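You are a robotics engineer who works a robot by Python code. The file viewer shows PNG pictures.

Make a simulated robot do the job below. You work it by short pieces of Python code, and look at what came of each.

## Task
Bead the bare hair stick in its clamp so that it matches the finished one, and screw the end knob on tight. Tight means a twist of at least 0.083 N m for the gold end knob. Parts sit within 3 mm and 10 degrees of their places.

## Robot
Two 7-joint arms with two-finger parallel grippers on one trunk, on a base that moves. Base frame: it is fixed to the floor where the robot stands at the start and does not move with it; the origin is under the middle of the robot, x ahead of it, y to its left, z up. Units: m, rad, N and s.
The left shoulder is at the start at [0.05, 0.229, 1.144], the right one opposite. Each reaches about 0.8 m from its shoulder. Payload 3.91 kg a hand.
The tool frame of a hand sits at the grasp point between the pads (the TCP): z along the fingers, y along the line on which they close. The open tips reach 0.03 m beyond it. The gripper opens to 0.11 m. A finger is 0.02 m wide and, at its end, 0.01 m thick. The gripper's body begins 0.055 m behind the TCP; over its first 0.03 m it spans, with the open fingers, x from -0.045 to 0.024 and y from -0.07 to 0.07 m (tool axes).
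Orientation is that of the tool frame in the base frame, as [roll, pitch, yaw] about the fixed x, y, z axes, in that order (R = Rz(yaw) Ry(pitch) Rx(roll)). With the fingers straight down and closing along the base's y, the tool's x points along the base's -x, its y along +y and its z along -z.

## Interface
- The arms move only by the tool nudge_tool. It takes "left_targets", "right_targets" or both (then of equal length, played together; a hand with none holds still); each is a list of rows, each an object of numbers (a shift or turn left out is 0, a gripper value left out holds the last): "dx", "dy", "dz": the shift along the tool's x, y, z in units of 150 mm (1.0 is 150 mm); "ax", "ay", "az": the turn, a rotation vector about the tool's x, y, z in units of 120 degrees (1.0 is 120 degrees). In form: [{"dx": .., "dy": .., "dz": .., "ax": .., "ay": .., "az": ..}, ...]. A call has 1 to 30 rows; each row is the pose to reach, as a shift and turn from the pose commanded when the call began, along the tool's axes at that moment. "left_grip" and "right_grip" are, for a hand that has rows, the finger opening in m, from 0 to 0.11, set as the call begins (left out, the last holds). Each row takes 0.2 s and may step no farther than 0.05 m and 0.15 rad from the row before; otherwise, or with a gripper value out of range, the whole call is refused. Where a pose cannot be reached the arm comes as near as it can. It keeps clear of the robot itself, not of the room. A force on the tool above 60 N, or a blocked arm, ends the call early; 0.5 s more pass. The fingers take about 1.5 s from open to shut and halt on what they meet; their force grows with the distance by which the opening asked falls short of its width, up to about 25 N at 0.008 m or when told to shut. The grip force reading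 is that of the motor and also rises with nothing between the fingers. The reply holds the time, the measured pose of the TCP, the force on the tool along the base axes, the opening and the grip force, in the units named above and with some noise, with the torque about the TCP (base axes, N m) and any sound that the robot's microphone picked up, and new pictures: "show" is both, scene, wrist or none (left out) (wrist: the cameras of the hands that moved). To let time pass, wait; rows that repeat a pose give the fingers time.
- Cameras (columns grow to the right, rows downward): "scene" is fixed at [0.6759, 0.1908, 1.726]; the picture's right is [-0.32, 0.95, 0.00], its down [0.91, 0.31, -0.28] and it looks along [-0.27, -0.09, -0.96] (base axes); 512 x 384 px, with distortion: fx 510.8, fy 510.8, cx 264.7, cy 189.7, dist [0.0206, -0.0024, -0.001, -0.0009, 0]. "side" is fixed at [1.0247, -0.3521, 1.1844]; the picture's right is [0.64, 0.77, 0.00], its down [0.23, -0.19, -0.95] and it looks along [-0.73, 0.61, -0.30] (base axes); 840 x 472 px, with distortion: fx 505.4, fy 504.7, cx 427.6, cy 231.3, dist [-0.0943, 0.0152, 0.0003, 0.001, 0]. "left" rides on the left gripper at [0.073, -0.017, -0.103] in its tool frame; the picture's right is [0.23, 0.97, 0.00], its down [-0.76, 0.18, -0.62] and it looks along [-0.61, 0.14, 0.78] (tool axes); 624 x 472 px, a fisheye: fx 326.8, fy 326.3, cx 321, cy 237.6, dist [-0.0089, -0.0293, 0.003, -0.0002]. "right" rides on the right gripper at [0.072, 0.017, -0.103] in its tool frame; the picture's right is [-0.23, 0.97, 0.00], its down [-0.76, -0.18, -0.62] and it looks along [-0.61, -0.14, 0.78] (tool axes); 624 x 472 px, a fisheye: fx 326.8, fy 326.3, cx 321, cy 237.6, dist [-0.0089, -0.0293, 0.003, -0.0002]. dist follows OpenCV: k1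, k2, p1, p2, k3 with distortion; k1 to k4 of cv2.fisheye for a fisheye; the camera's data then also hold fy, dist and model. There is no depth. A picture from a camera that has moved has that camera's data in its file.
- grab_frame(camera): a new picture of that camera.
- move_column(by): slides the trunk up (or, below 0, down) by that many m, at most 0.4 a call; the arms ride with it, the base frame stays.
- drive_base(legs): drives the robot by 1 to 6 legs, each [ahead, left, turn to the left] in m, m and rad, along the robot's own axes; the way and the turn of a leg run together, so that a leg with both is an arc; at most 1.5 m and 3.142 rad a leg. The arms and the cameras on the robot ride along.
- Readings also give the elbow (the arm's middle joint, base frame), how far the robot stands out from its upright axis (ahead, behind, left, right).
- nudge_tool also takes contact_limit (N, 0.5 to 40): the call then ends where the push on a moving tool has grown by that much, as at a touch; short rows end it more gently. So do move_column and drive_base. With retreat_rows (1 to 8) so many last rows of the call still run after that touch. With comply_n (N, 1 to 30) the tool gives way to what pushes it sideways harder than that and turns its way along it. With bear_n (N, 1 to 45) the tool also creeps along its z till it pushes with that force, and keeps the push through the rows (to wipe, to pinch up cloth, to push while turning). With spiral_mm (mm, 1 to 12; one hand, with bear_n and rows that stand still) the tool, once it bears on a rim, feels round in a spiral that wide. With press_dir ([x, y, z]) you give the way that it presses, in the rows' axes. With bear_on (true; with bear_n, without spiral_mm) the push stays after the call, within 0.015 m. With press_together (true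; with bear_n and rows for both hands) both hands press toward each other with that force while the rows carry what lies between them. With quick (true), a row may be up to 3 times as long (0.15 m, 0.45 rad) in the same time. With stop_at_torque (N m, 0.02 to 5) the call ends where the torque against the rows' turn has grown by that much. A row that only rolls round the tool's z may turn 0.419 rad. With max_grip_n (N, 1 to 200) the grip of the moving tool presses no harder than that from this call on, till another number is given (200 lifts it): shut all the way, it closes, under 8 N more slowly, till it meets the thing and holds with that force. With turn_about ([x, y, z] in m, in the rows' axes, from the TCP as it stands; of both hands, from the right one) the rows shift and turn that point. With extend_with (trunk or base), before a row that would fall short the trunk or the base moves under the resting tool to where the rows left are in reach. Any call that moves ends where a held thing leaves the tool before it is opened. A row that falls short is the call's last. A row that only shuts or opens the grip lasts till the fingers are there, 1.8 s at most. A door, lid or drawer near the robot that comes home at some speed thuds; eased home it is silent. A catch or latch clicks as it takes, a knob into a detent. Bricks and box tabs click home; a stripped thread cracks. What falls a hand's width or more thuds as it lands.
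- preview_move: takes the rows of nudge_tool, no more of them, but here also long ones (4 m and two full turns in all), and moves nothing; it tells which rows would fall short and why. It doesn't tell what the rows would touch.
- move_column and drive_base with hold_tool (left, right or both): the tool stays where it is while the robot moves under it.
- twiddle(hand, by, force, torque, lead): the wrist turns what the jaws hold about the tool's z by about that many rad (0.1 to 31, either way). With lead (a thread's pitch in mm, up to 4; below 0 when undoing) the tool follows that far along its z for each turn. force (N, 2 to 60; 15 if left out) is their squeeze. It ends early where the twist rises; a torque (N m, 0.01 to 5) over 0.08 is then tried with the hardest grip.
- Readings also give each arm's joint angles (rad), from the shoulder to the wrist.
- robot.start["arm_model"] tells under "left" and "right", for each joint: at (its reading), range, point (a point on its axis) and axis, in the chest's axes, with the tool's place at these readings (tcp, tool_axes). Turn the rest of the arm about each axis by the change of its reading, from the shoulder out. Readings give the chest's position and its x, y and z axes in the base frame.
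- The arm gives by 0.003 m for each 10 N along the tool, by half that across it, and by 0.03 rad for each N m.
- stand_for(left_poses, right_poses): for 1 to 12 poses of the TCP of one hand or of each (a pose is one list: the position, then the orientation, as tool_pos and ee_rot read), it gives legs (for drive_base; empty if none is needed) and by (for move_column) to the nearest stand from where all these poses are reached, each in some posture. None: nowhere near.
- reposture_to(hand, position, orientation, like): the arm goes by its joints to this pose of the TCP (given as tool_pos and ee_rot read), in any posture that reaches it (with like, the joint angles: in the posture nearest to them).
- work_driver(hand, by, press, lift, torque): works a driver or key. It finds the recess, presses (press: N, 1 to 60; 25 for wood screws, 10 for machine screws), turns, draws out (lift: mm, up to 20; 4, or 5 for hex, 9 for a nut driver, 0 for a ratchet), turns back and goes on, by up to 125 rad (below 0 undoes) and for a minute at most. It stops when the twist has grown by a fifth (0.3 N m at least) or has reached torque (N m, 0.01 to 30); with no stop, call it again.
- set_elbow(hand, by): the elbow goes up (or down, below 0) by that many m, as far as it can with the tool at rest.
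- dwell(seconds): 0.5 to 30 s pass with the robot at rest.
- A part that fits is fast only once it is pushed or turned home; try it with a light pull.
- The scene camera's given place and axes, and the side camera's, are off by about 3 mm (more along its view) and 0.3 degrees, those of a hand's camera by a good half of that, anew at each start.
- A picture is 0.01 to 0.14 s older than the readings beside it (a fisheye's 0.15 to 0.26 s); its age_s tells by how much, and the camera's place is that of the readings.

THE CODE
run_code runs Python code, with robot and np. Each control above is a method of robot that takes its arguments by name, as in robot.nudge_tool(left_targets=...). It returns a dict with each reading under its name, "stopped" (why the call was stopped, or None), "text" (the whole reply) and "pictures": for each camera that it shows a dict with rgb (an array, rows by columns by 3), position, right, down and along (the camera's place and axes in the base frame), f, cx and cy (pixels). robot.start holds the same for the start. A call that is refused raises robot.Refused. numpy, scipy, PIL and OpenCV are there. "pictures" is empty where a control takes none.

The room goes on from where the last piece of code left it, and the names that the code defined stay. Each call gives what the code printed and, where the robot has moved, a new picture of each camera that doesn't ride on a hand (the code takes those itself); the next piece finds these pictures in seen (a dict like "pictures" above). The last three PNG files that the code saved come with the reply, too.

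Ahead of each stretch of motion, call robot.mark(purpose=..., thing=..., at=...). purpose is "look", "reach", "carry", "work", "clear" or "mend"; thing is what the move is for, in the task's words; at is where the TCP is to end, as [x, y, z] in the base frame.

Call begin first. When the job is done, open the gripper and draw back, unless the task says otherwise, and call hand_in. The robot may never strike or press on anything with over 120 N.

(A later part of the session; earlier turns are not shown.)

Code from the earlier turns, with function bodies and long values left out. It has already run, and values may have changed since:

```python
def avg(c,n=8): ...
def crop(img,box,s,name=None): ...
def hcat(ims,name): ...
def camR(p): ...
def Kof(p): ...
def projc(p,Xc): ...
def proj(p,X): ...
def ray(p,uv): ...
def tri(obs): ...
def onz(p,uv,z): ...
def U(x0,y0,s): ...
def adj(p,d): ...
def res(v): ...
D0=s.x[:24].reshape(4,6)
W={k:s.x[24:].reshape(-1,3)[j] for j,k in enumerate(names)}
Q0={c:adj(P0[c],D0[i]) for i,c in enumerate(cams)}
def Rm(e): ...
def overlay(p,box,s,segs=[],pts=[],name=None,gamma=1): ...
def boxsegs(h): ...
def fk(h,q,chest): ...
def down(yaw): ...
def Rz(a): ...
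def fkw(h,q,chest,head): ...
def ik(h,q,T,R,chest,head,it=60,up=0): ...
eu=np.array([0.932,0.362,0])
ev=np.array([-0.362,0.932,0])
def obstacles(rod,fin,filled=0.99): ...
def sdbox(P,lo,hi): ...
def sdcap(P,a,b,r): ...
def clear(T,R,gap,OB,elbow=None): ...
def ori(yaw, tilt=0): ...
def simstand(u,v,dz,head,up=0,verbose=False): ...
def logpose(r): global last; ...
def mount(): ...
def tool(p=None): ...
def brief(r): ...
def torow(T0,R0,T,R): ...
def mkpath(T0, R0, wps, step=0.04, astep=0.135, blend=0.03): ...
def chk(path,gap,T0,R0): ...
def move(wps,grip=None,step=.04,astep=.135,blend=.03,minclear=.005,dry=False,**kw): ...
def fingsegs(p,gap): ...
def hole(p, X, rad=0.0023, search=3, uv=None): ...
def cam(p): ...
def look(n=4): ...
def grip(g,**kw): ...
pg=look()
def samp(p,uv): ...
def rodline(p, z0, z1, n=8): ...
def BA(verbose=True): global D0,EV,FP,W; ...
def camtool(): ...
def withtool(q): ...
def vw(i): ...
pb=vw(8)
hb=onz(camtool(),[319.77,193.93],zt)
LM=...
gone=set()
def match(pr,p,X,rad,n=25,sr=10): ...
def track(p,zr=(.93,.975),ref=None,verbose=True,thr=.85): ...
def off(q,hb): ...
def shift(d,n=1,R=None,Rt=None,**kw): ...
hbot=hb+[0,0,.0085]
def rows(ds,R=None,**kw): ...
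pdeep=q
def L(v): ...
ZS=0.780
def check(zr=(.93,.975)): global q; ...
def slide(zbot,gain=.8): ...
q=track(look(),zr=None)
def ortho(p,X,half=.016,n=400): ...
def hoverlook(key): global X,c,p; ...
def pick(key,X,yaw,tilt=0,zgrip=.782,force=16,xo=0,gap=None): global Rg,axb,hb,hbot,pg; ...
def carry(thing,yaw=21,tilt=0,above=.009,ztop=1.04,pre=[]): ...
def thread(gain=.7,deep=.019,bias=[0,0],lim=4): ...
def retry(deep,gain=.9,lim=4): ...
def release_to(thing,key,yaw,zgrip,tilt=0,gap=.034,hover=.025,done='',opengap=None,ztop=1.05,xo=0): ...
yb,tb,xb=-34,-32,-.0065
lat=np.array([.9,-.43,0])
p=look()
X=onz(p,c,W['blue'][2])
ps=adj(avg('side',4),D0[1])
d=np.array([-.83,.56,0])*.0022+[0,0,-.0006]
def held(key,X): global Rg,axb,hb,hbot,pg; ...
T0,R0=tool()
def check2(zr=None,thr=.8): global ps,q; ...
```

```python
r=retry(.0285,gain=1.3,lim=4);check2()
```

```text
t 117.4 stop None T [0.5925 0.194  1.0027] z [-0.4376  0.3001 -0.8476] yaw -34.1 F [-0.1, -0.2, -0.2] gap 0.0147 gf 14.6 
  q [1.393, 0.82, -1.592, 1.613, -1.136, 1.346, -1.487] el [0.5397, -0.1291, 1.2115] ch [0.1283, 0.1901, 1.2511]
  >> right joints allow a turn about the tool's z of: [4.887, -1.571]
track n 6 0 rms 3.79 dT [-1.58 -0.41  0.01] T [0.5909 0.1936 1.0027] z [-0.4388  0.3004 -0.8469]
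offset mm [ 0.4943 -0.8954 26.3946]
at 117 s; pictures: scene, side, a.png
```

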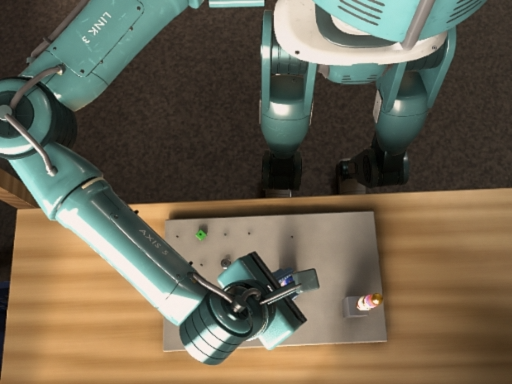

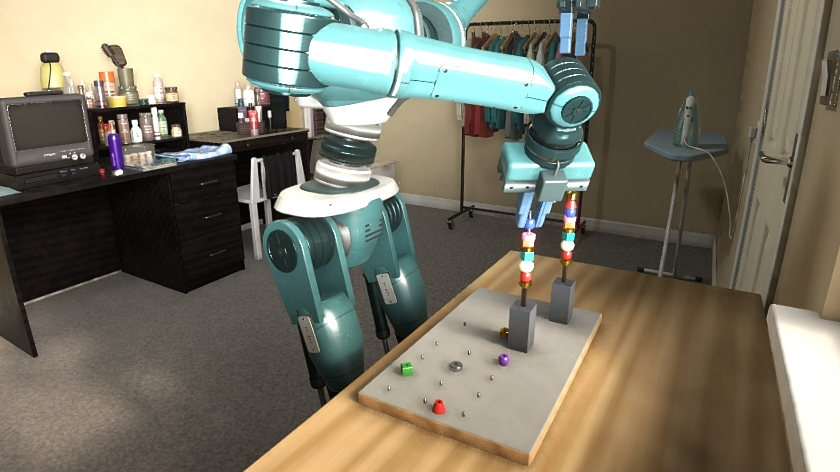

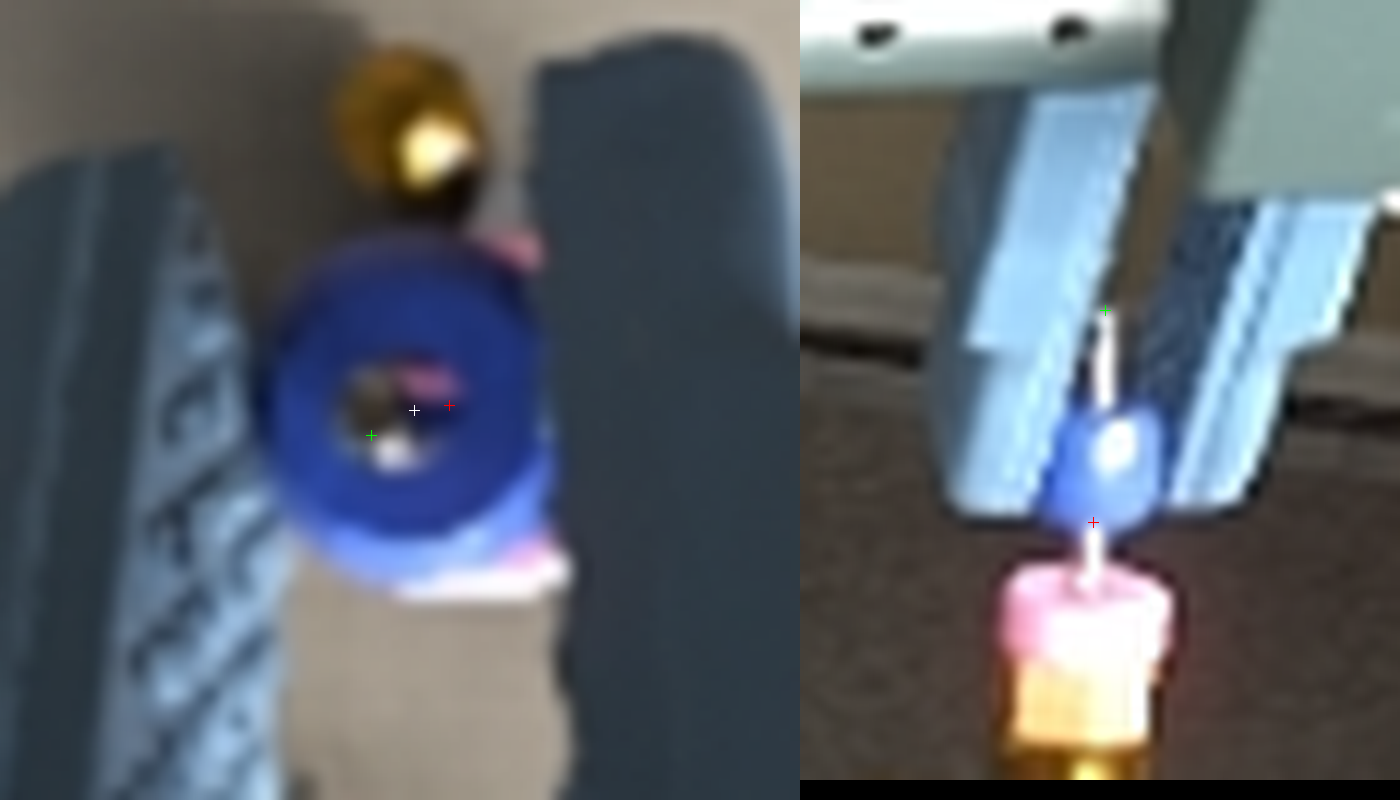

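```python
OB=obstacles(W['tip'],W['knobF'],filled=.965)
r=release_to('red cone bead','cone',21,.7805,done='blue barrel bead',gap=.032)
r=robot.dwell(seconds=.5)
hoverlook('cone')
hcat([overlay(p,(290,145,350,205),10),overlay(adj(avg('side',6),D0[1]),(420,385,460,425),15)],'b.png')
```

```text
t 117.9 stop None T [0.5926 0.1939 1.0026] z [-0.4375  0.3002 -0.8477] yaw -34.1 F [-0.8, 0.5, 0.6] gap 0.0326 gf 0.0 
  q [1.393, 0.82, -1.59, 1.613, -1.136, 1.346, -1.487] el [0.5375, -0.1272, 1.2114] ch [0.1283, 0.1901, 1.2511]
  >> right_mean force: [-0.47, 0.0, 0.02]
  >> right joints allow a turn about the tool's z of: [4.887, -1.571]
rows 16 clear ((0.0125, 'tip'), 0, np.float64(8.564546554143784e-06), array([ 1.1751,  1.1242, -1.8099,  1.7154, -1.8631,  1.0162, -2.4508]))
t 121.6 stop None T [ 0.6216 -0.001   0.8325] z [-0.0029  0.0021 -1.    ] yaw 21.2 F [0.1, -0.5, 0.3] gap 0.0326 gf 0.0 
  q [1.168, 1.117, -1.806, 1.705, -1.859, 1.012, -2.457] el [0.4817, -0.2081, 1.1853] ch [0.1283, 0.1901, 1.2511]
  >> right joints allow a turn about the tool's z of: [5.411, -0.524]
[317.0017 177.9476] [ 0.622  -0.0026  0.7934]
at 122 s; pictures: scene, side, a.png, b.png
```

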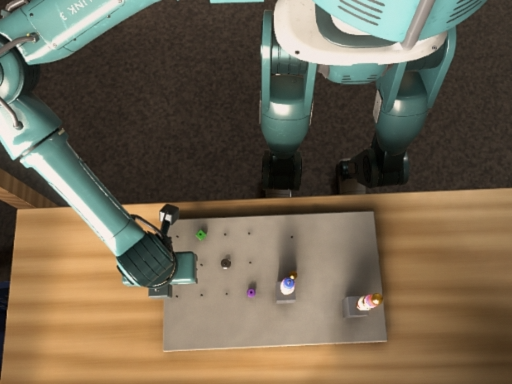

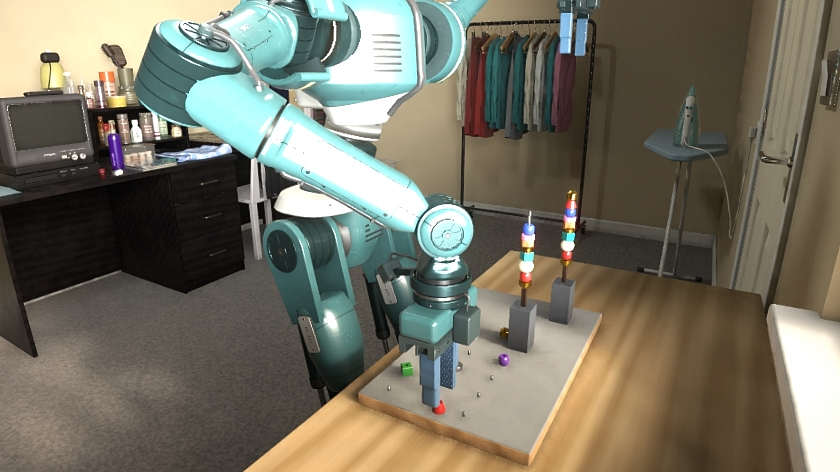

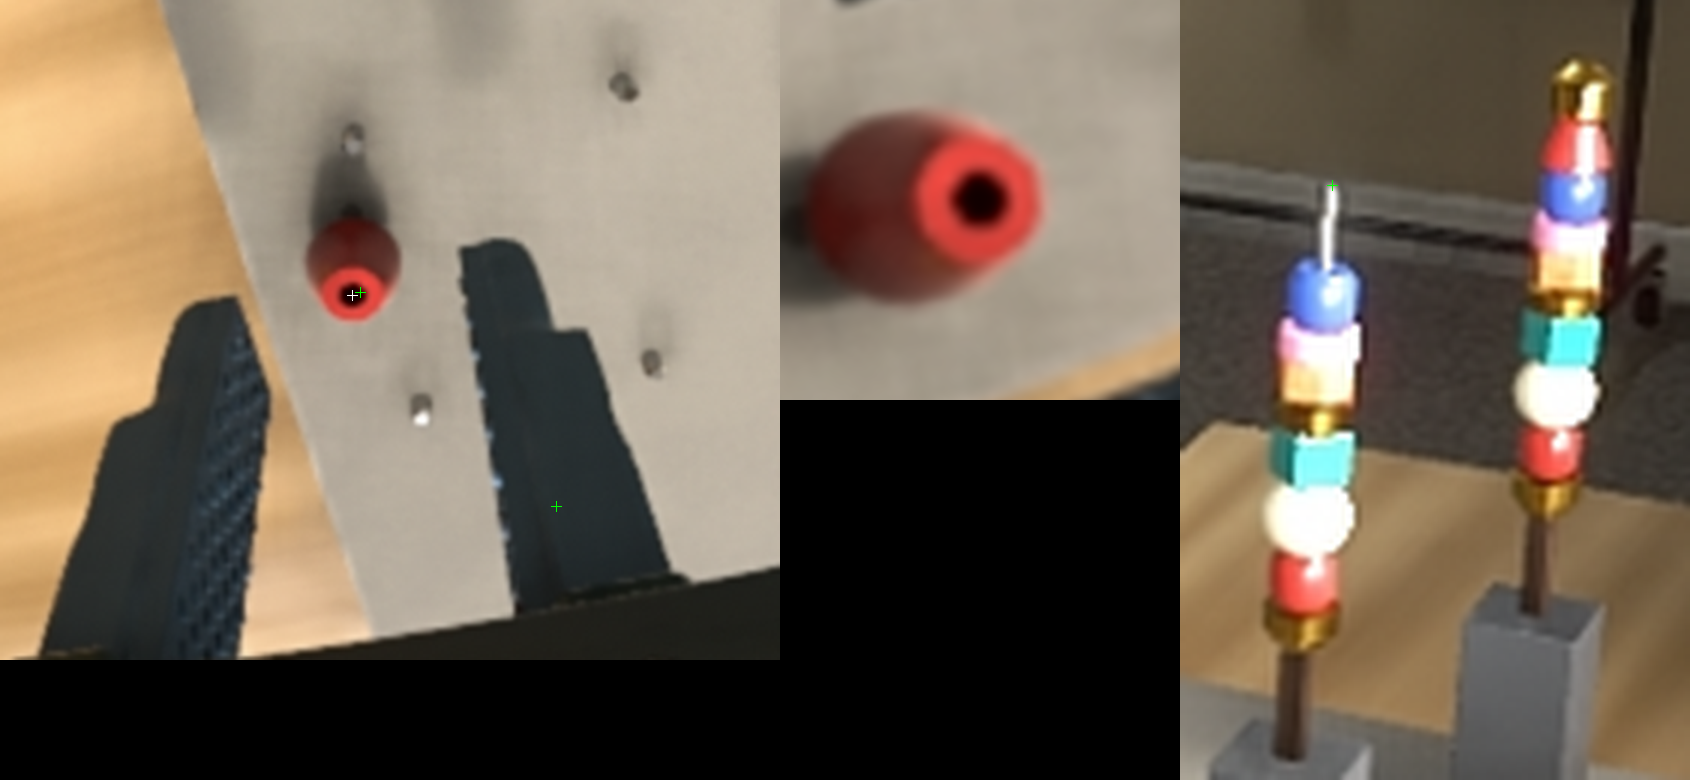

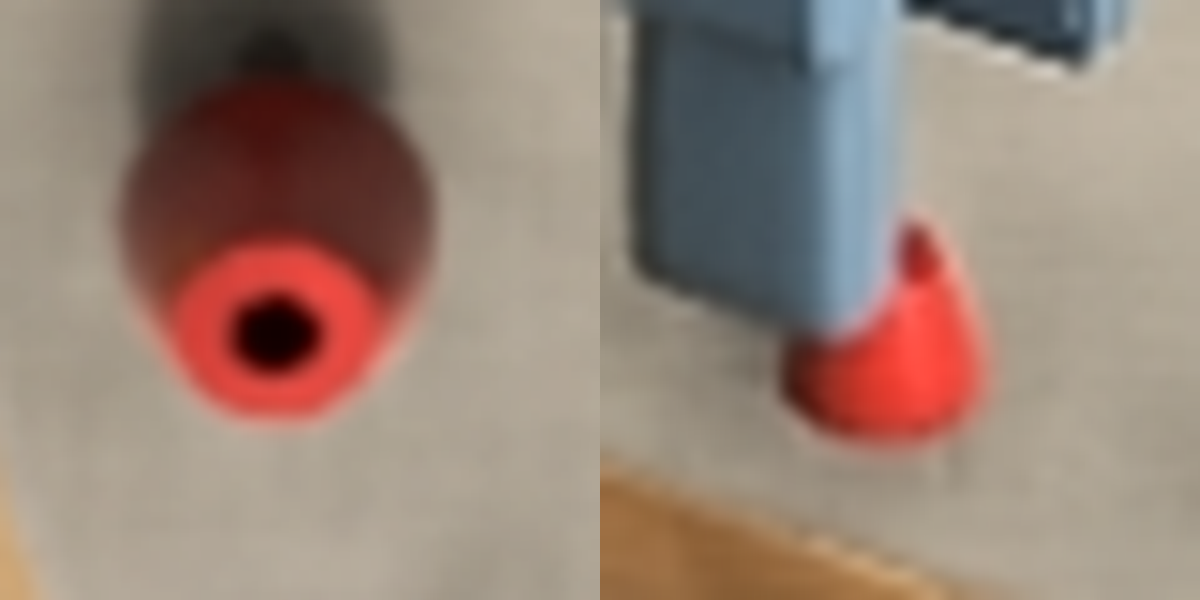

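```python
R=ori(21);G=np.r_[X[:2],.8104]
r=move([(G,R)],contact_limit=4,minclear=.002)
r=grip(0.0,max_grip_n=15);print(r['right_tool_pos'])
held('cone',X)
ps=adj(avg('side',6),D0[1])
hcat([overlay(pg,(280,160,360,240),8),overlay(ps,(415,380,465,425),14,fingsegs(pg['raw'],r['right_finger_gap']))],'a.png')
```

```text
rows 2 clear ((0.1308, 'body'), 1, np.float64(2.696927446748574e-07), array([ 1.1279,  1.0839, -1.8203,  1.6486, -1.8753,  0.9608, -2.4588]))
t 123.4 stop None T [ 0.6216 -0.0014  0.8111] z [-0.0002 -0.0068 -1.    ] yaw 21.1 F [0.5, 0.1, -0.7] gap 0.0326 gf 0.1 
  q [1.127, 1.084, -1.815, 1.655, -1.88, 0.972, -2.454] el [0.4848, -0.2019, 1.1785] ch [0.1284, 0.1901, 1.2511]
  >> right joints allow a turn about the tool's z of: [5.585, -0.524]
t 124.7 stop None T [ 0.6219 -0.0031  0.8107] z [-0.0015 -0.0056 -1.    ] yaw 20.6 F [0.3, 0.6, 0.1] gap 0.0146 gf 14.3 
  q [1.127, 1.087, -1.813, 1.656, -1.88, 0.972, -2.447] el [0.4854, -0.2067, 1.1797] ch [0.1283, 0.1901, 1.251]
  >> right_mean force: [-0.15, -0.13, -0.07]
  >> right joints allow a turn about the tool's z of: [5.585, -0.524]
[0.6221, -0.0026, 0.813]
hole px [320.2964 201.4677] hb [-0.0002  0.0002  0.0173] hbot [-0.0003  0.0003  0.0307] mid [-0.0002  0.0003  0.024 ]
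at 125 s; pictures: scene, side, a.png
```

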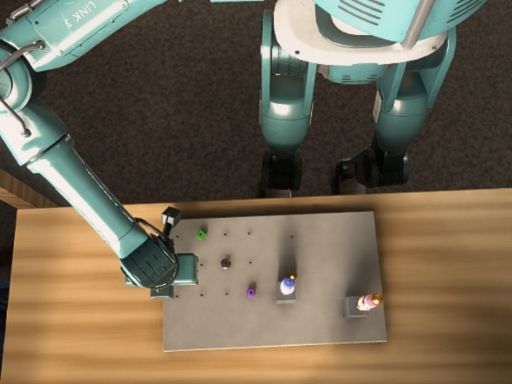

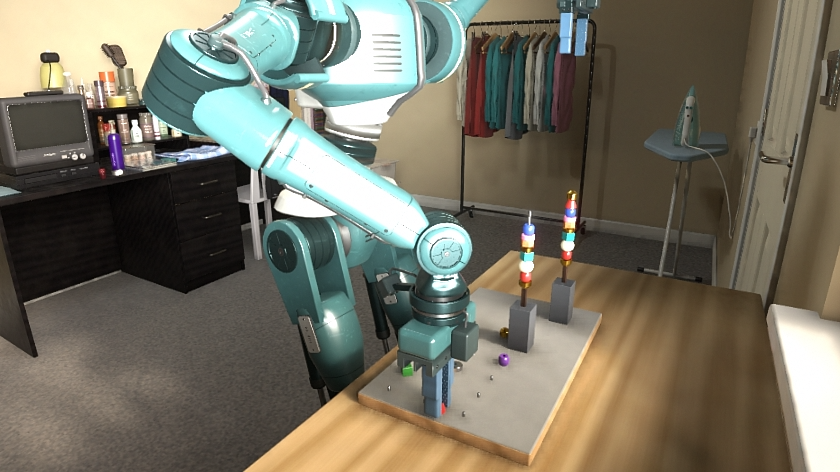

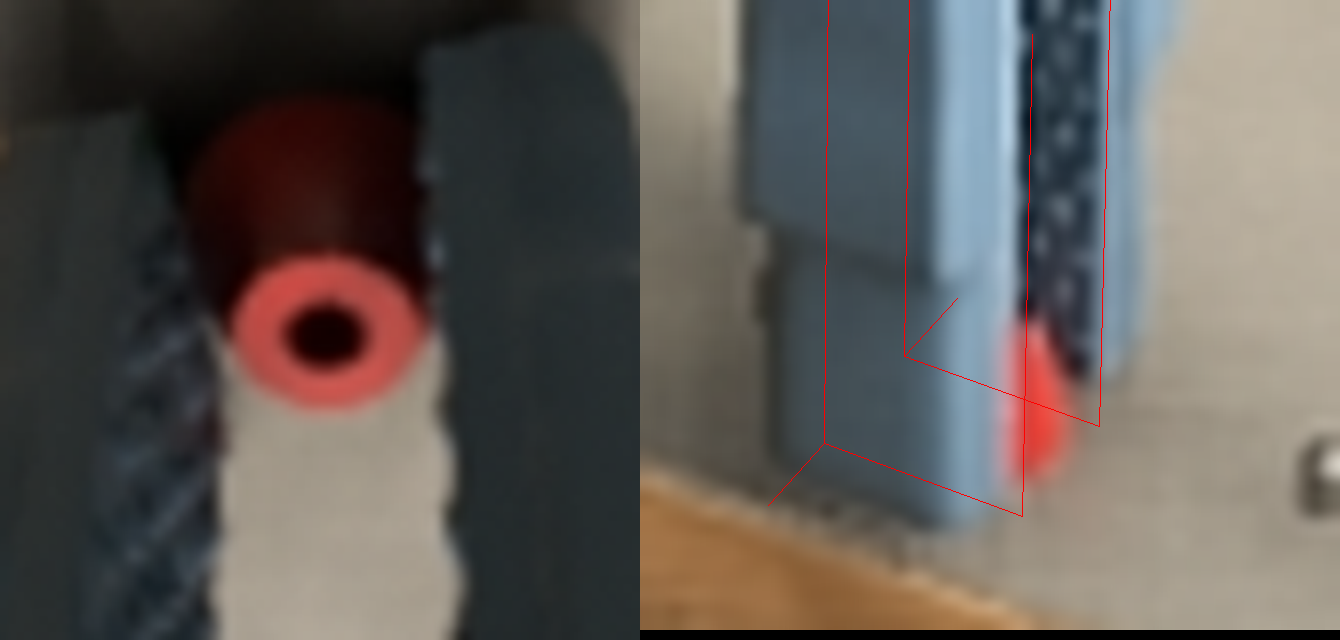

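```python
hb=hb+[-.0004,-.0001,.0007];hbot=hbot+[-.0004,-.0001,.0007]
depth=.017
T0,R0=tool()
r=carry('red cone bead',above=.010)
r=robot.dwell(seconds=.5);check(None);print(rodline(q,.990,.992,2))
```

```text
rows 13 clear ((0.0108, 'tip'), 12, np.float64(7.866345816349098e-06), array([ 1.5334,  0.7339, -1.5972,  1.9043, -1.6139,  1.5311, -1.9755]))
t 127.7 stop None T [0.581  0.1963 1.0393] z [ 0.0003  0.0001 -1.    ] yaw 21.1 F [0.5, 0.0, -0.2] gap 0.0145 gf 14.1 
  q [1.538, 0.74, -1.593, 1.916, -1.609, 1.536, -1.969] el [0.5527, -0.1013, 1.2438] ch [0.1284, 0.1899, 1.2511]
  >> right joints allow a turn about the tool's z of: [4.887, -0.873]
track n 23 0 rms 1.41 dT [-0.46  0.42 -0.21] T [0.5805 0.1964 1.0393] z [-0.0012  0.001  -1.    ]
hole px [320.2002 201.3137] offset mm [  2.723    1.3877 -10.6827] rod lateral 
[(np.float64(0.99), array([327.1999, 174.3948]), np.float64(0.002440644932483715), np.float64(-0.0024549533675465194)), (np.float64(0.992), array([327.7348, 176.1565]), np.float64(0.002916792837845094), np.float64(-0.002701373805694292))]
at 128 s; pictures: scene, side, a.png
```

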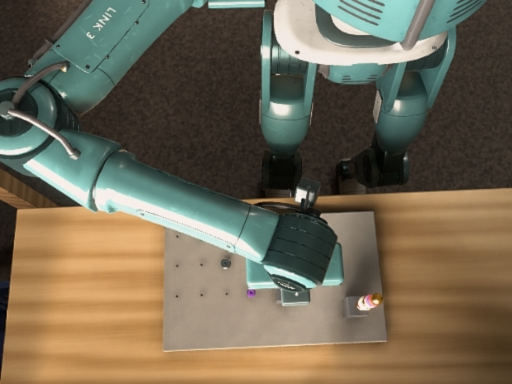

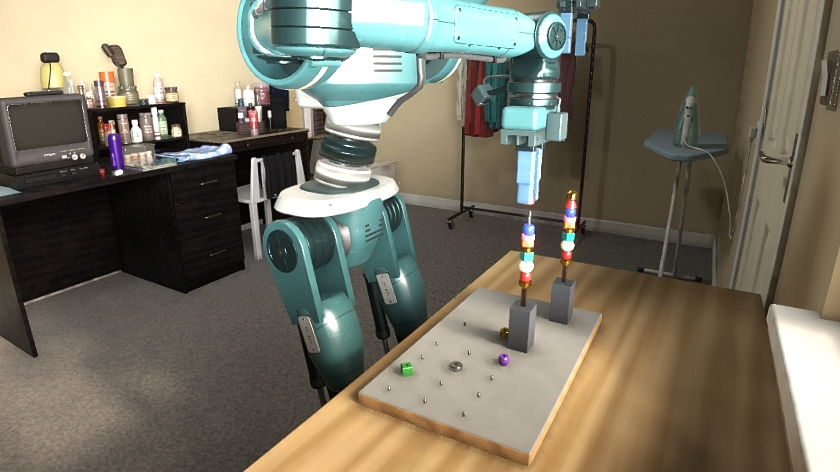

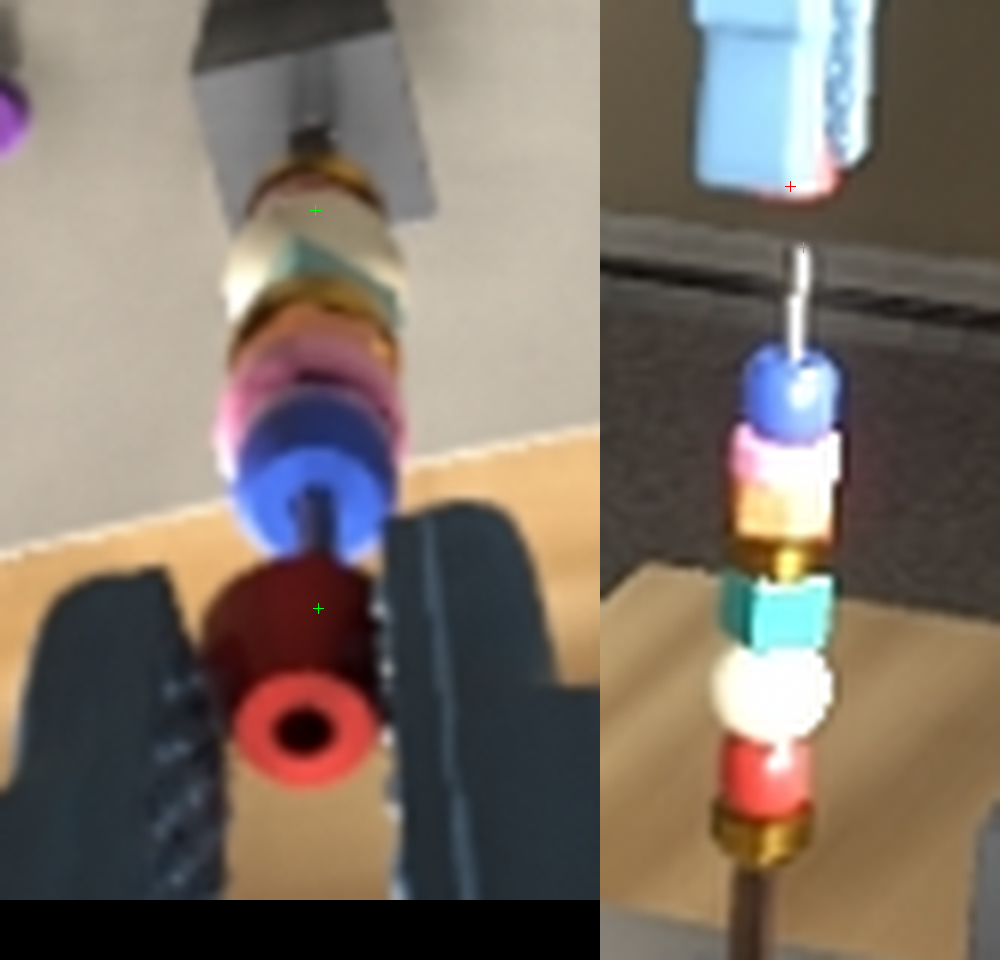

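```python
r=thread(gain=.85,deep=.0165,lim=3);check(None)
```

```text
corr [  2.3145   1.1796 -10.6827]
t 130.3 stop None T [0.5844 0.1974 1.0142] z [-0.0002 -0.0004 -1.    ] yaw 21.2 F [0.1, 0.5, 0.6] gap 0.0145 gf 14.4 
  q [1.492, 0.735, -1.62, 1.895, -1.658, 1.492, -1.983] el [0.552, -0.1008, 1.2313] ch [0.1283, 0.1901, 1.2511]
  >> right joints allow a turn about the tool's z of: [4.887, -0.873]
track n 23 0 rms 2.19 dT [-0.28 -0.18 -0.7 ] T [0.5841 0.1973 1.0135] z [-0.0025 -0.0019 -1.    ]
hole px [330.0564 191.2648] offset mm [-0.841   0.6509 15.1602] rod lateral
at 130 s; pictures: scene, side, a.png
```

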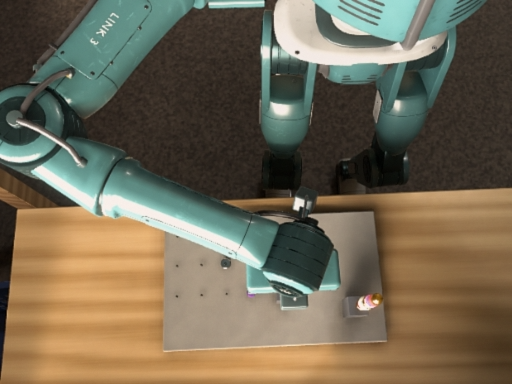

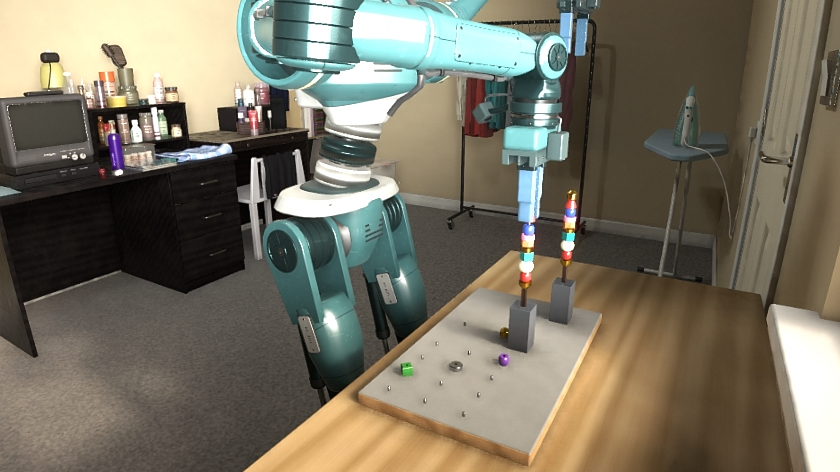

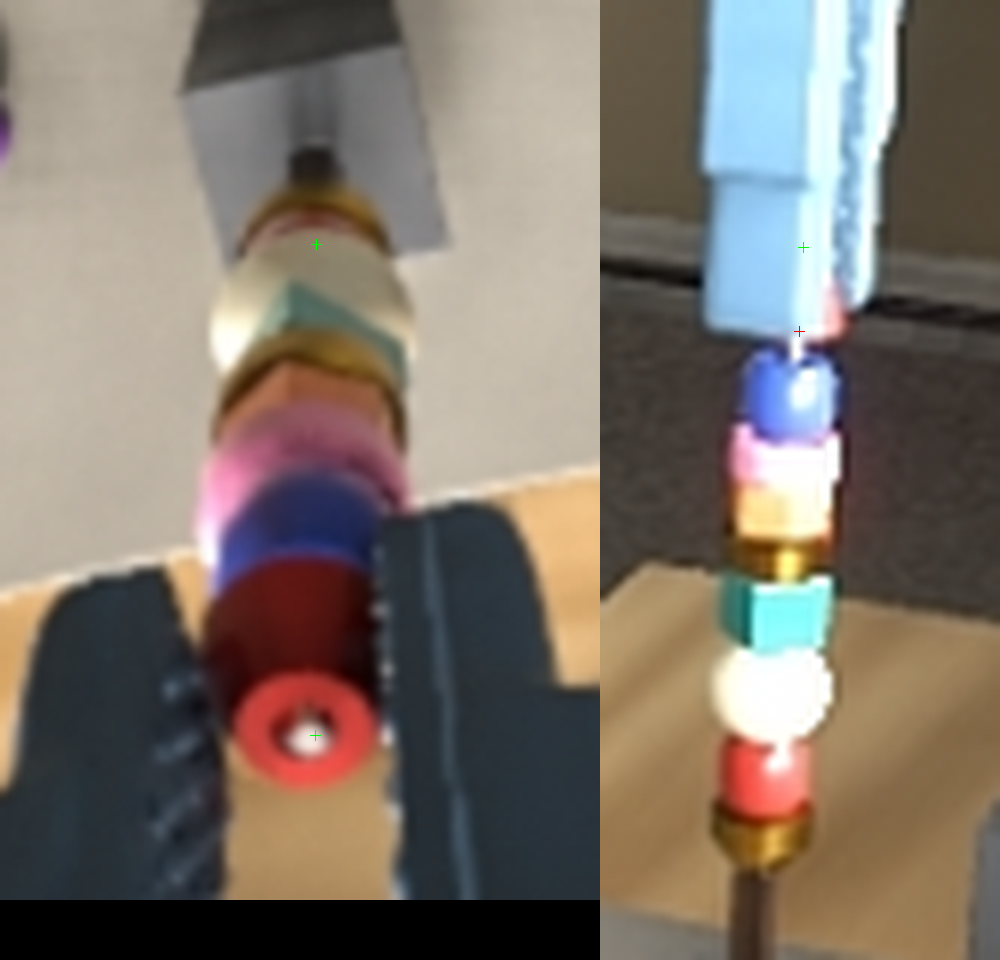

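```python
OB=obstacles(W['tip'],W['knobF'],filled=.99)
ext=[list(np.r_[W['collar'][:2],z]+.0158*(a*eu+b*ev))+[0] for z in np.arange(.78,.85,.003) for a,b in [(-1,t) for t in np.linspace(-1,1,11)]+[(t,1) for t in np.linspace(-1,1,11)]]
OB=np.r_[OB,ext]
for tilt in (16,20,24,28):
  for xo in (.0,.003,.006):
    row=[]
    for yaw in (-25,-20,-15,-10,-5,0,5,10,20):
        R=ori(yaw,tilt);zg=.7813+(.01-xo)*np.sin(np.radians(tilt));G=np.r_[W['knob'][:2],zg]-R@[xo,0,.03]
        c=min(clear(G,R,g,OB) for g in (.026,.015));row.append('%d%s'%(round(c[0]*1000),c[1]))
    print(tilt,xo,round(zg,4),row)
uv=proj(pb,W['knob'])[0].astype(int);uv2=proj(pdeep,W['knob'])[0].astype(int);uv3=proj(q,W['knobF'])[0].astype(int)
hcat([overlay(pb,(uv[0]-25,uv[1]-25,uv[0]+25,uv[1]+25),9,gamma=.6),overlay(q,(uv3[0]-30,uv3[1]-30,uv3[0]+30,uv3[1]+30),8,gamma=.8),overlay(Q0['side'],(560,186,584,210),18,gamma=.7),overlay(Q0['side'],(493,320,517,344),18,gamma=.7)],'a.png')
```

```text
16 0.0 0.7841 ['4tip', '5tip', '5tip', '6tip', '7tip', '7box', '7box', '6box', '3box']
16 0.003 0.7832 ['1tip', '2tip', '3tip', '3tip', '4tip', '4box', '4box', '3box', '0box']
16 0.006 0.7824 ['-2tip', '-1tip', '0tip', '1tip', '2box', '1box', '1box', '0box', '-2box']
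20 0.0 0.7847 ['4tip', '5tip', '6tip', '6tip', '7tip', '8tip', '9tip', '10tip', '8tip']
20 0.003 0.7837 ['1tip', '2tip', '3tip', '4tip', '4tip', '5tip', '6tip', '7tip', '5tip']
20 0.006 0.7827 ['-1tip', '-1tip', '0tip', '1tip', '2tip', '3tip', '5tip', '4tip', '3tip']
24 0.0 0.7854 ['4tip', '5tip', '6tip', '7tip', '7tip', '8tip', '9tip', '10tip', '8tip']
24 0.003 0.7841 ['1tip', '2tip', '3tip', '4tip', '5tip', '6tip', '7tip', '7tip', '6tip']
24 0.006 0.7829 ['0tip', '0tip', '1tip', '1tip', '2tip', '4tip', '5tip', '5tip', '3tip']
28 0.0 0.786 ['5tip', '6tip', '6tip', '7tip', '8tip', '8tip', '9tip', '10tip', '9tip']
28 0.003 0.7846 ['2tip', '3tip', '4tip', '4tip', '5tip', '6tip', '7tip', '8tip', '6tip']
28 0.006 0.7832 ['0tip', '1tip', '1tip', '2tip', '3tip', '4tip', '5tip', '5tip', '4tip']
at 130 s; pictures: a.png
```

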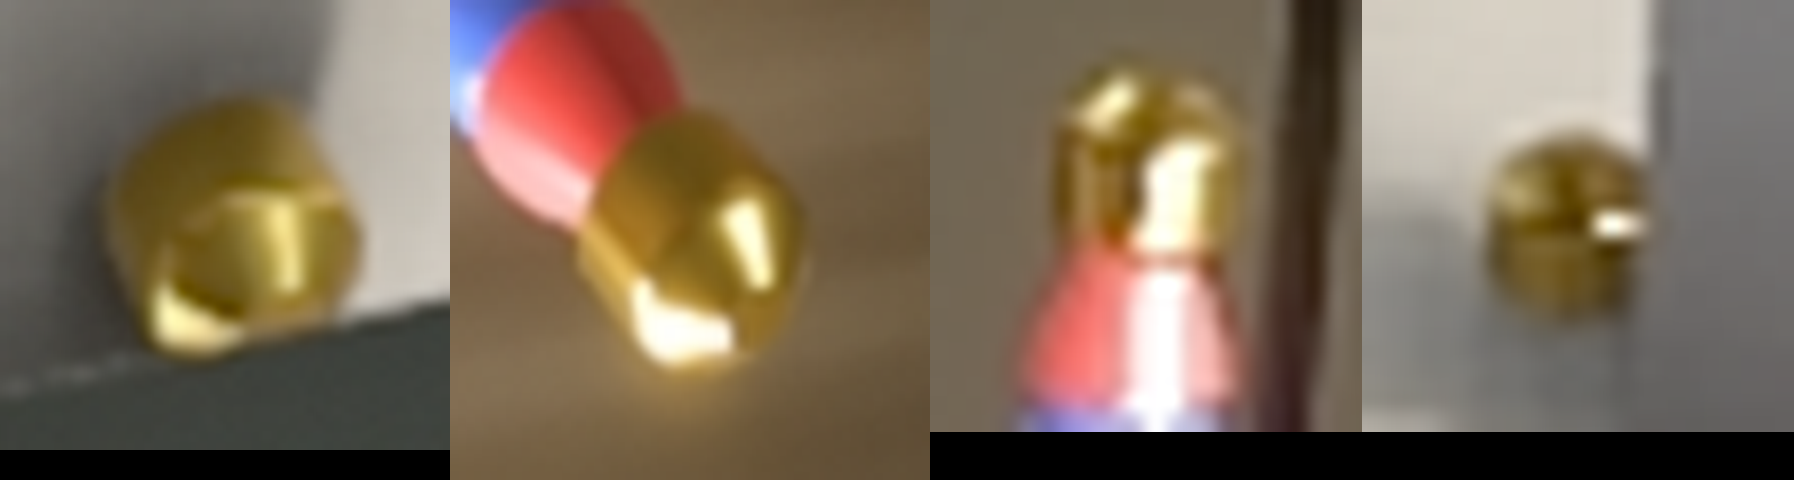

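```python
T0,R0=tool()
robot.mark(purpose='clear',thing='red cone bead',at=L(T0))
r=grip(.027)
yk,tk,xk=8,20,.002;zk=.7838
R=ori(yk,tk);G=np.r_[W['knob'][:2],zk]-R@[xk,0,.03];back=np.array([-.99,-.14,0])
robot.mark(purpose='reach',thing='gold end knob',at=L(G))
r=move([([T0[0],T0[1],1.05],R0),(np.r_[G[:2],1.045]+back*.018,R),(G+[0,0,.10]+back*.016,R),(G+[0,0,.018]+back*.008,R)],blend=.015,step=.035,minclear=.001)
r=robot.dwell(seconds=.5)
def knobsegs(B,ax=np.array([0,0,1.]),r=.0074,h=.010,H=.015,rt=.0028,col='lime'):
    e1=np.cross(ax,[0,1.,0]);e1/=np.linalg.norm(e1);e2=np.cross(ax,e1)
    return [([B+ax*z+rr*(np.cos(a)*e1+np.sin(a)*e2) for a in np.linspace(0,2*np.pi,40)],col) for z,rr in [(0,r),(h,r),(H,rt)]]
p=look();ps=adj(avg('side',6),D0[1]);uv=proj(p,W['knob'])[0].astype(int);print(uv)
hcat([overlay(p,(uv[0]-35,uv[1]-35,uv[0]+35,uv[1]+35),10,knobsegs(np.r_[W['knob'][:2],.78]),gamma=.6),overlay(ps,(470,180,590,360),5)],'a.png')
```

```text
t 130.9 stop None T [0.5844 0.1974 1.0141] z [-0.0002 -0.0005 -1.    ] yaw 21.2 F [0.0, -0.2, -0.3] gap 0.0265 gf 0.1 
  q [1.491, 0.735, -1.62, 1.895, -1.66, 1.492, -1.983] el [0.552, -0.1008, 1.2313] ch [0.1283, 0.1901, 1.2511]
  >> right_mean force: [-0.04, 0.21, -0.06]
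  >> right joints allow a turn about the tool's z of: [4.887, -0.873]
rows 12 clear ((0.0086, 'tip'), 0, np.float64(6.264058192124366e-06), array([ 1.1577,  0.6008, -1.9547,  1.9474, -2.5218,  1.2557, -1.2523]))
t 133.8 stop None T [0.5286 0.2028 0.8292] z [ 0.3401  0.0468 -0.9392] yaw 8.1 F [0.4, 0.9, 0.7] gap 0.0265 gf 0.1 
  q [1.152, 0.593, -1.953, 1.943, -2.525, 1.26, -1.25] el [0.5377, -0.0707, 1.135] ch [0.1283, 0.1901, 1.2511]
  >> right joints allow a turn about the tool's z of: [4.712, -2.269]
[315 173]
at 134 s; pictures: scene, side, a.png
```

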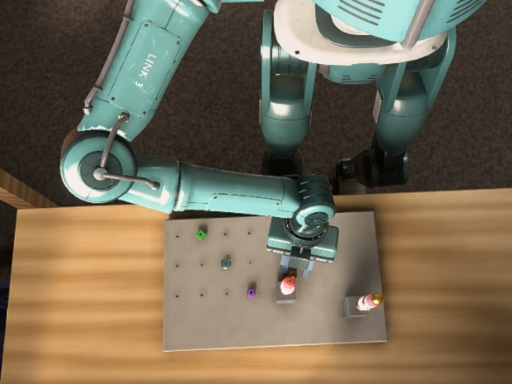

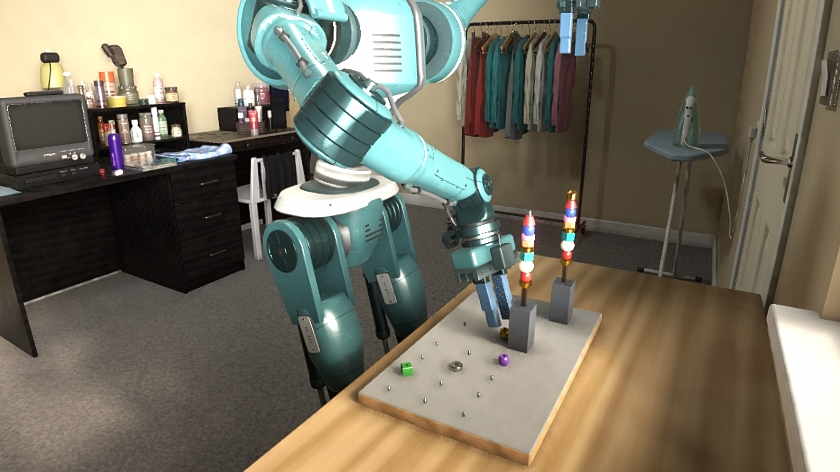

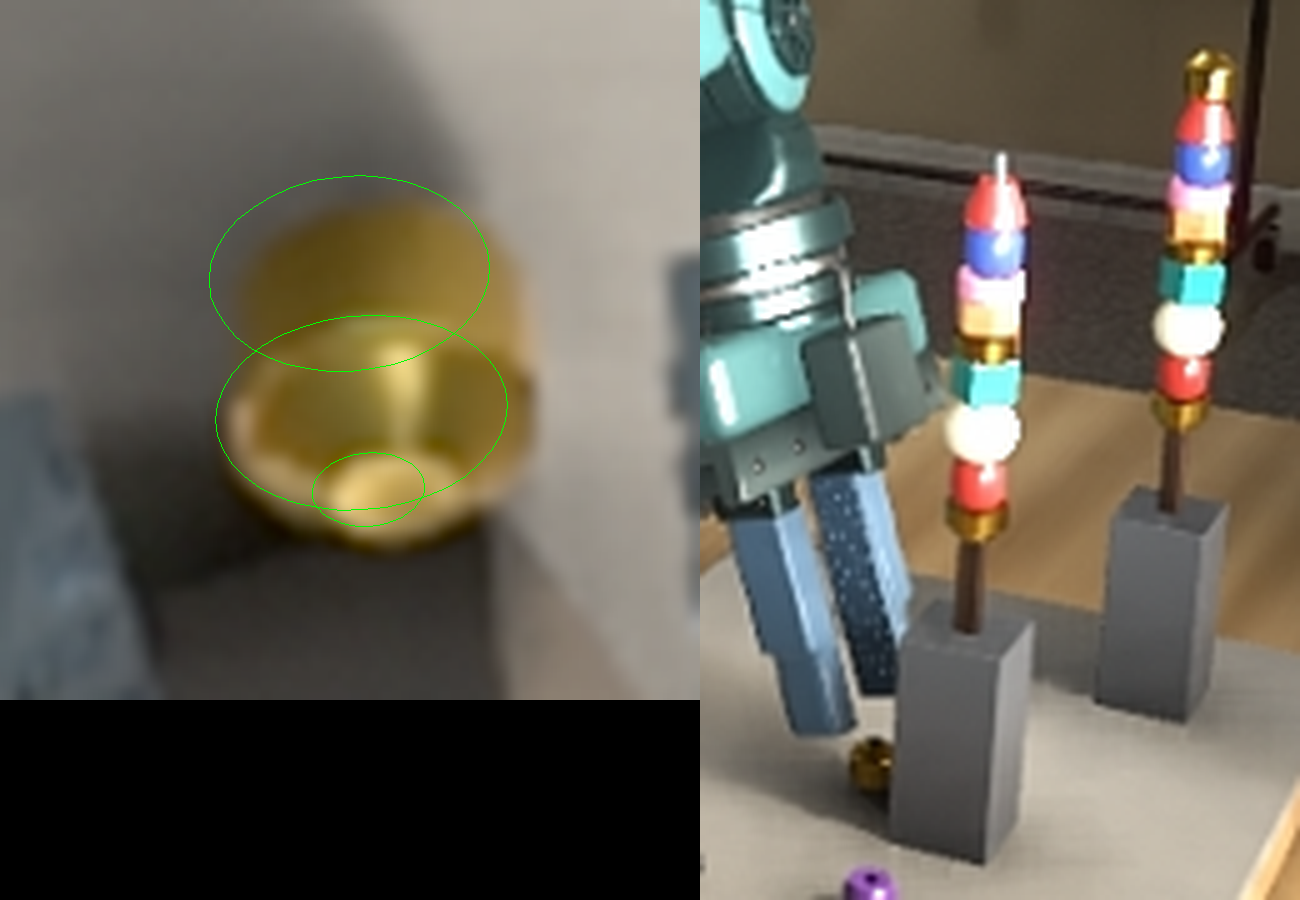

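```python
X=onz(p,U(uv[0]-35,uv[1]-35,10)(372,306),.78);print(X,W['knob'])
X[0]=(2*X[0]+W['knob'][0])/3
xk=.003;zk=.7834
R=ori(yk,tk);G=np.r_[X[:2],zk]-R@[xk,0,.03]
r=move([(G,R)],contact_limit=4,minclear=.002);print(G,r['right_tool_pos'])
assert not r['stopped']
r=grip(0.0,max_grip_n=200);print(r['right_tool_pos'])
pg=look();ps=adj(avg('side',6),D0[1])
hcat([overlay(pg,(285,150,355,220),12,knobsegs(np.r_[X[:2],.78],r=.0078,h=.0085,H=.014,rt=.0034),gamma=.55),overlay(ps,(480,305,525,350),14)],'a.png')
```

```text
[0.5485 0.2035 0.78  ] [0.5461 0.2025 0.7863]
rows 2 clear ((0.0068, 'tip'), 1, np.float64(1.100446856474043e-07), array([ 1.1333,  0.5818, -1.9587,  1.8684, -2.5312,  1.2044, -1.2742]))
t 135.5 stop None T [0.542  0.2023 0.8106] z [ 0.3404  0.0461 -0.9392] yaw 8.1 F [-0.1, 0.7, 0.4] gap 0.0265 gf 0.0 
  q [1.133, 0.583, -1.958, 1.868, -2.532, 1.204, -1.274] el [0.5366, -0.0677, 1.1315] ch [0.1283, 0.1901, 1.2511]
  >> right joints allow a turn about the tool's z of: [4.887, -2.094]
[0.5404 0.2024 0.8126] [0.5401, 0.2024, 0.8121]
t 136.0 stop None T [0.5422 0.2023 0.8108] z [ 0.3407  0.0459 -0.9391] yaw 8.0 F [0.5, -0.2, 0.3] gap 0.015 gf 25.3 
  q [1.133, 0.583, -1.958, 1.868, -2.532, 1.204, -1.274] el [0.5366, -0.0677, 1.1315] ch [0.1283, 0.1901, 1.2511]
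  >> right_mean force: [0.04, 0.18, 0.21]
  >> right joints allow a turn about the tool's z of: [4.887, -2.094]
[0.5402, 0.2024, 0.8122]
at 136 s; pictures: scene, side, a.png
```

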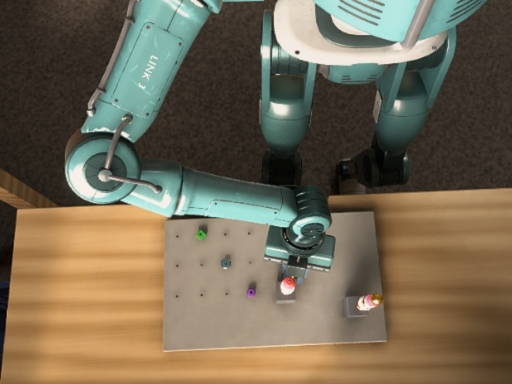

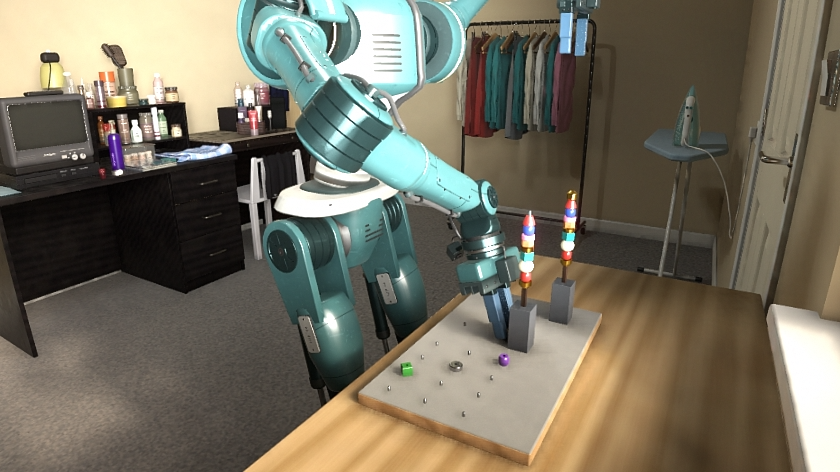

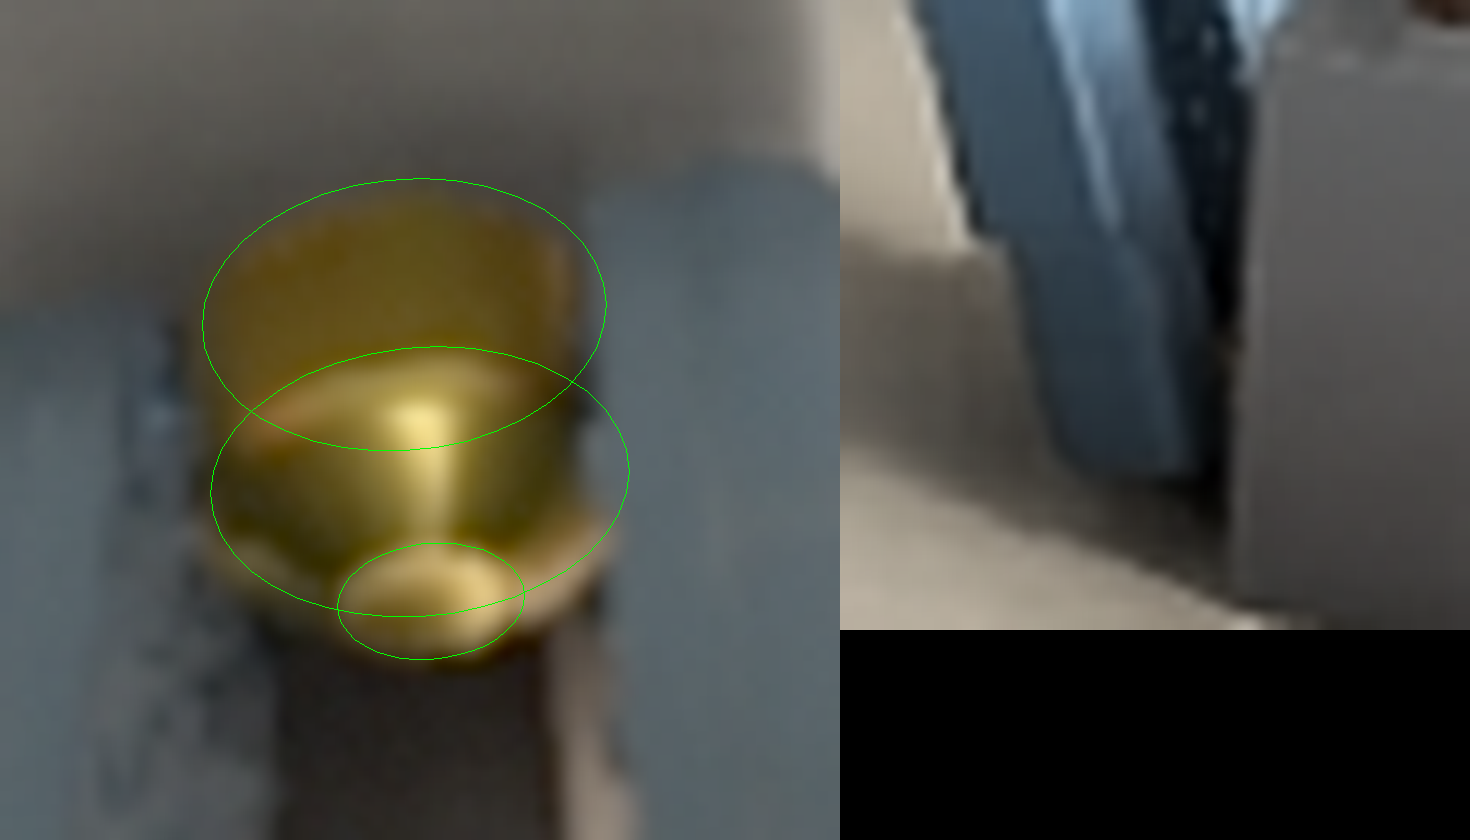

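```python
Rg=pg['R'];axb=Rg.T@[0,0,-1.]
hbot=Rg.T@(onz(pg,U(285,150,12)(395,328),.78-.0009)-pg['T']);hb=hbot-axb*.014;print(hbot);gone.add('knob')
T0,R0=tool();depth=.003
r=carry('gold end knob',yaw=39,tilt=20,above=.012,ztop=1.05,pre=[(T0+back*.018+[0,0,.03],R0),(T0+back*.018+[0,0,.15],ori(20,20))])
r=robot.dwell(seconds=.5)
def check3():
    global q,ps
    q=track(look(),zr=None,thr=.8);print('offset mm',off(q,hbot)*1000)
    ps=adj(avg('side',8),D0[1])
    B=q['T']+q['R']@hbot;ks=knobsegs(B,-q['R']@axb,r=.0076,h=.0085,H=.014,rt=.0034)
    hcat([overlay(q,(285,120,355,215),10,ks,pts=[(W['tip'],'lime'),(B,'red')],gamma=.8),overlay(ps,(512,188,548,232),20,ks[:1],pts=[(W['tip'],'lime'),(B,'red')],gamma=.8)],'a.png')
check3()
```

```text
[ 0.0043 -0.0001  0.0321]
rows 10 clear ((0.0123, 'tip'), 9, np.float64(1.6871254261826474e-06), array([ 1.6092,  0.8875, -1.7288,  2.1836, -1.9269,  1.2647, -2.0994]))
t 138.4 stop None T [0.5768 0.1897 1.0416] z [ 0.2656  0.2205 -0.9385] yaw 39.0 F [-1.3, -0.6, 0.7] gap 0.0149 gf 25.1 
  q [1.637, 0.904, -1.749, 2.201, -1.913, 1.251, -2.098] el [0.5308, -0.1483, 1.2592] ch [0.1285, 0.1902, 1.2482]
  >> right joints allow a turn about the tool's z of: [5.236, -0.873]
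track n 13 0 rms 3.10 dT [-0.07  1.6  -2.19] T [0.5763 0.1912 1.0395] z [ 0.2651  0.2186 -0.9391]
offset mm [  1.9465   2.7487 -10.6065]
at 139 s; pictures: scene, side, a.png
```

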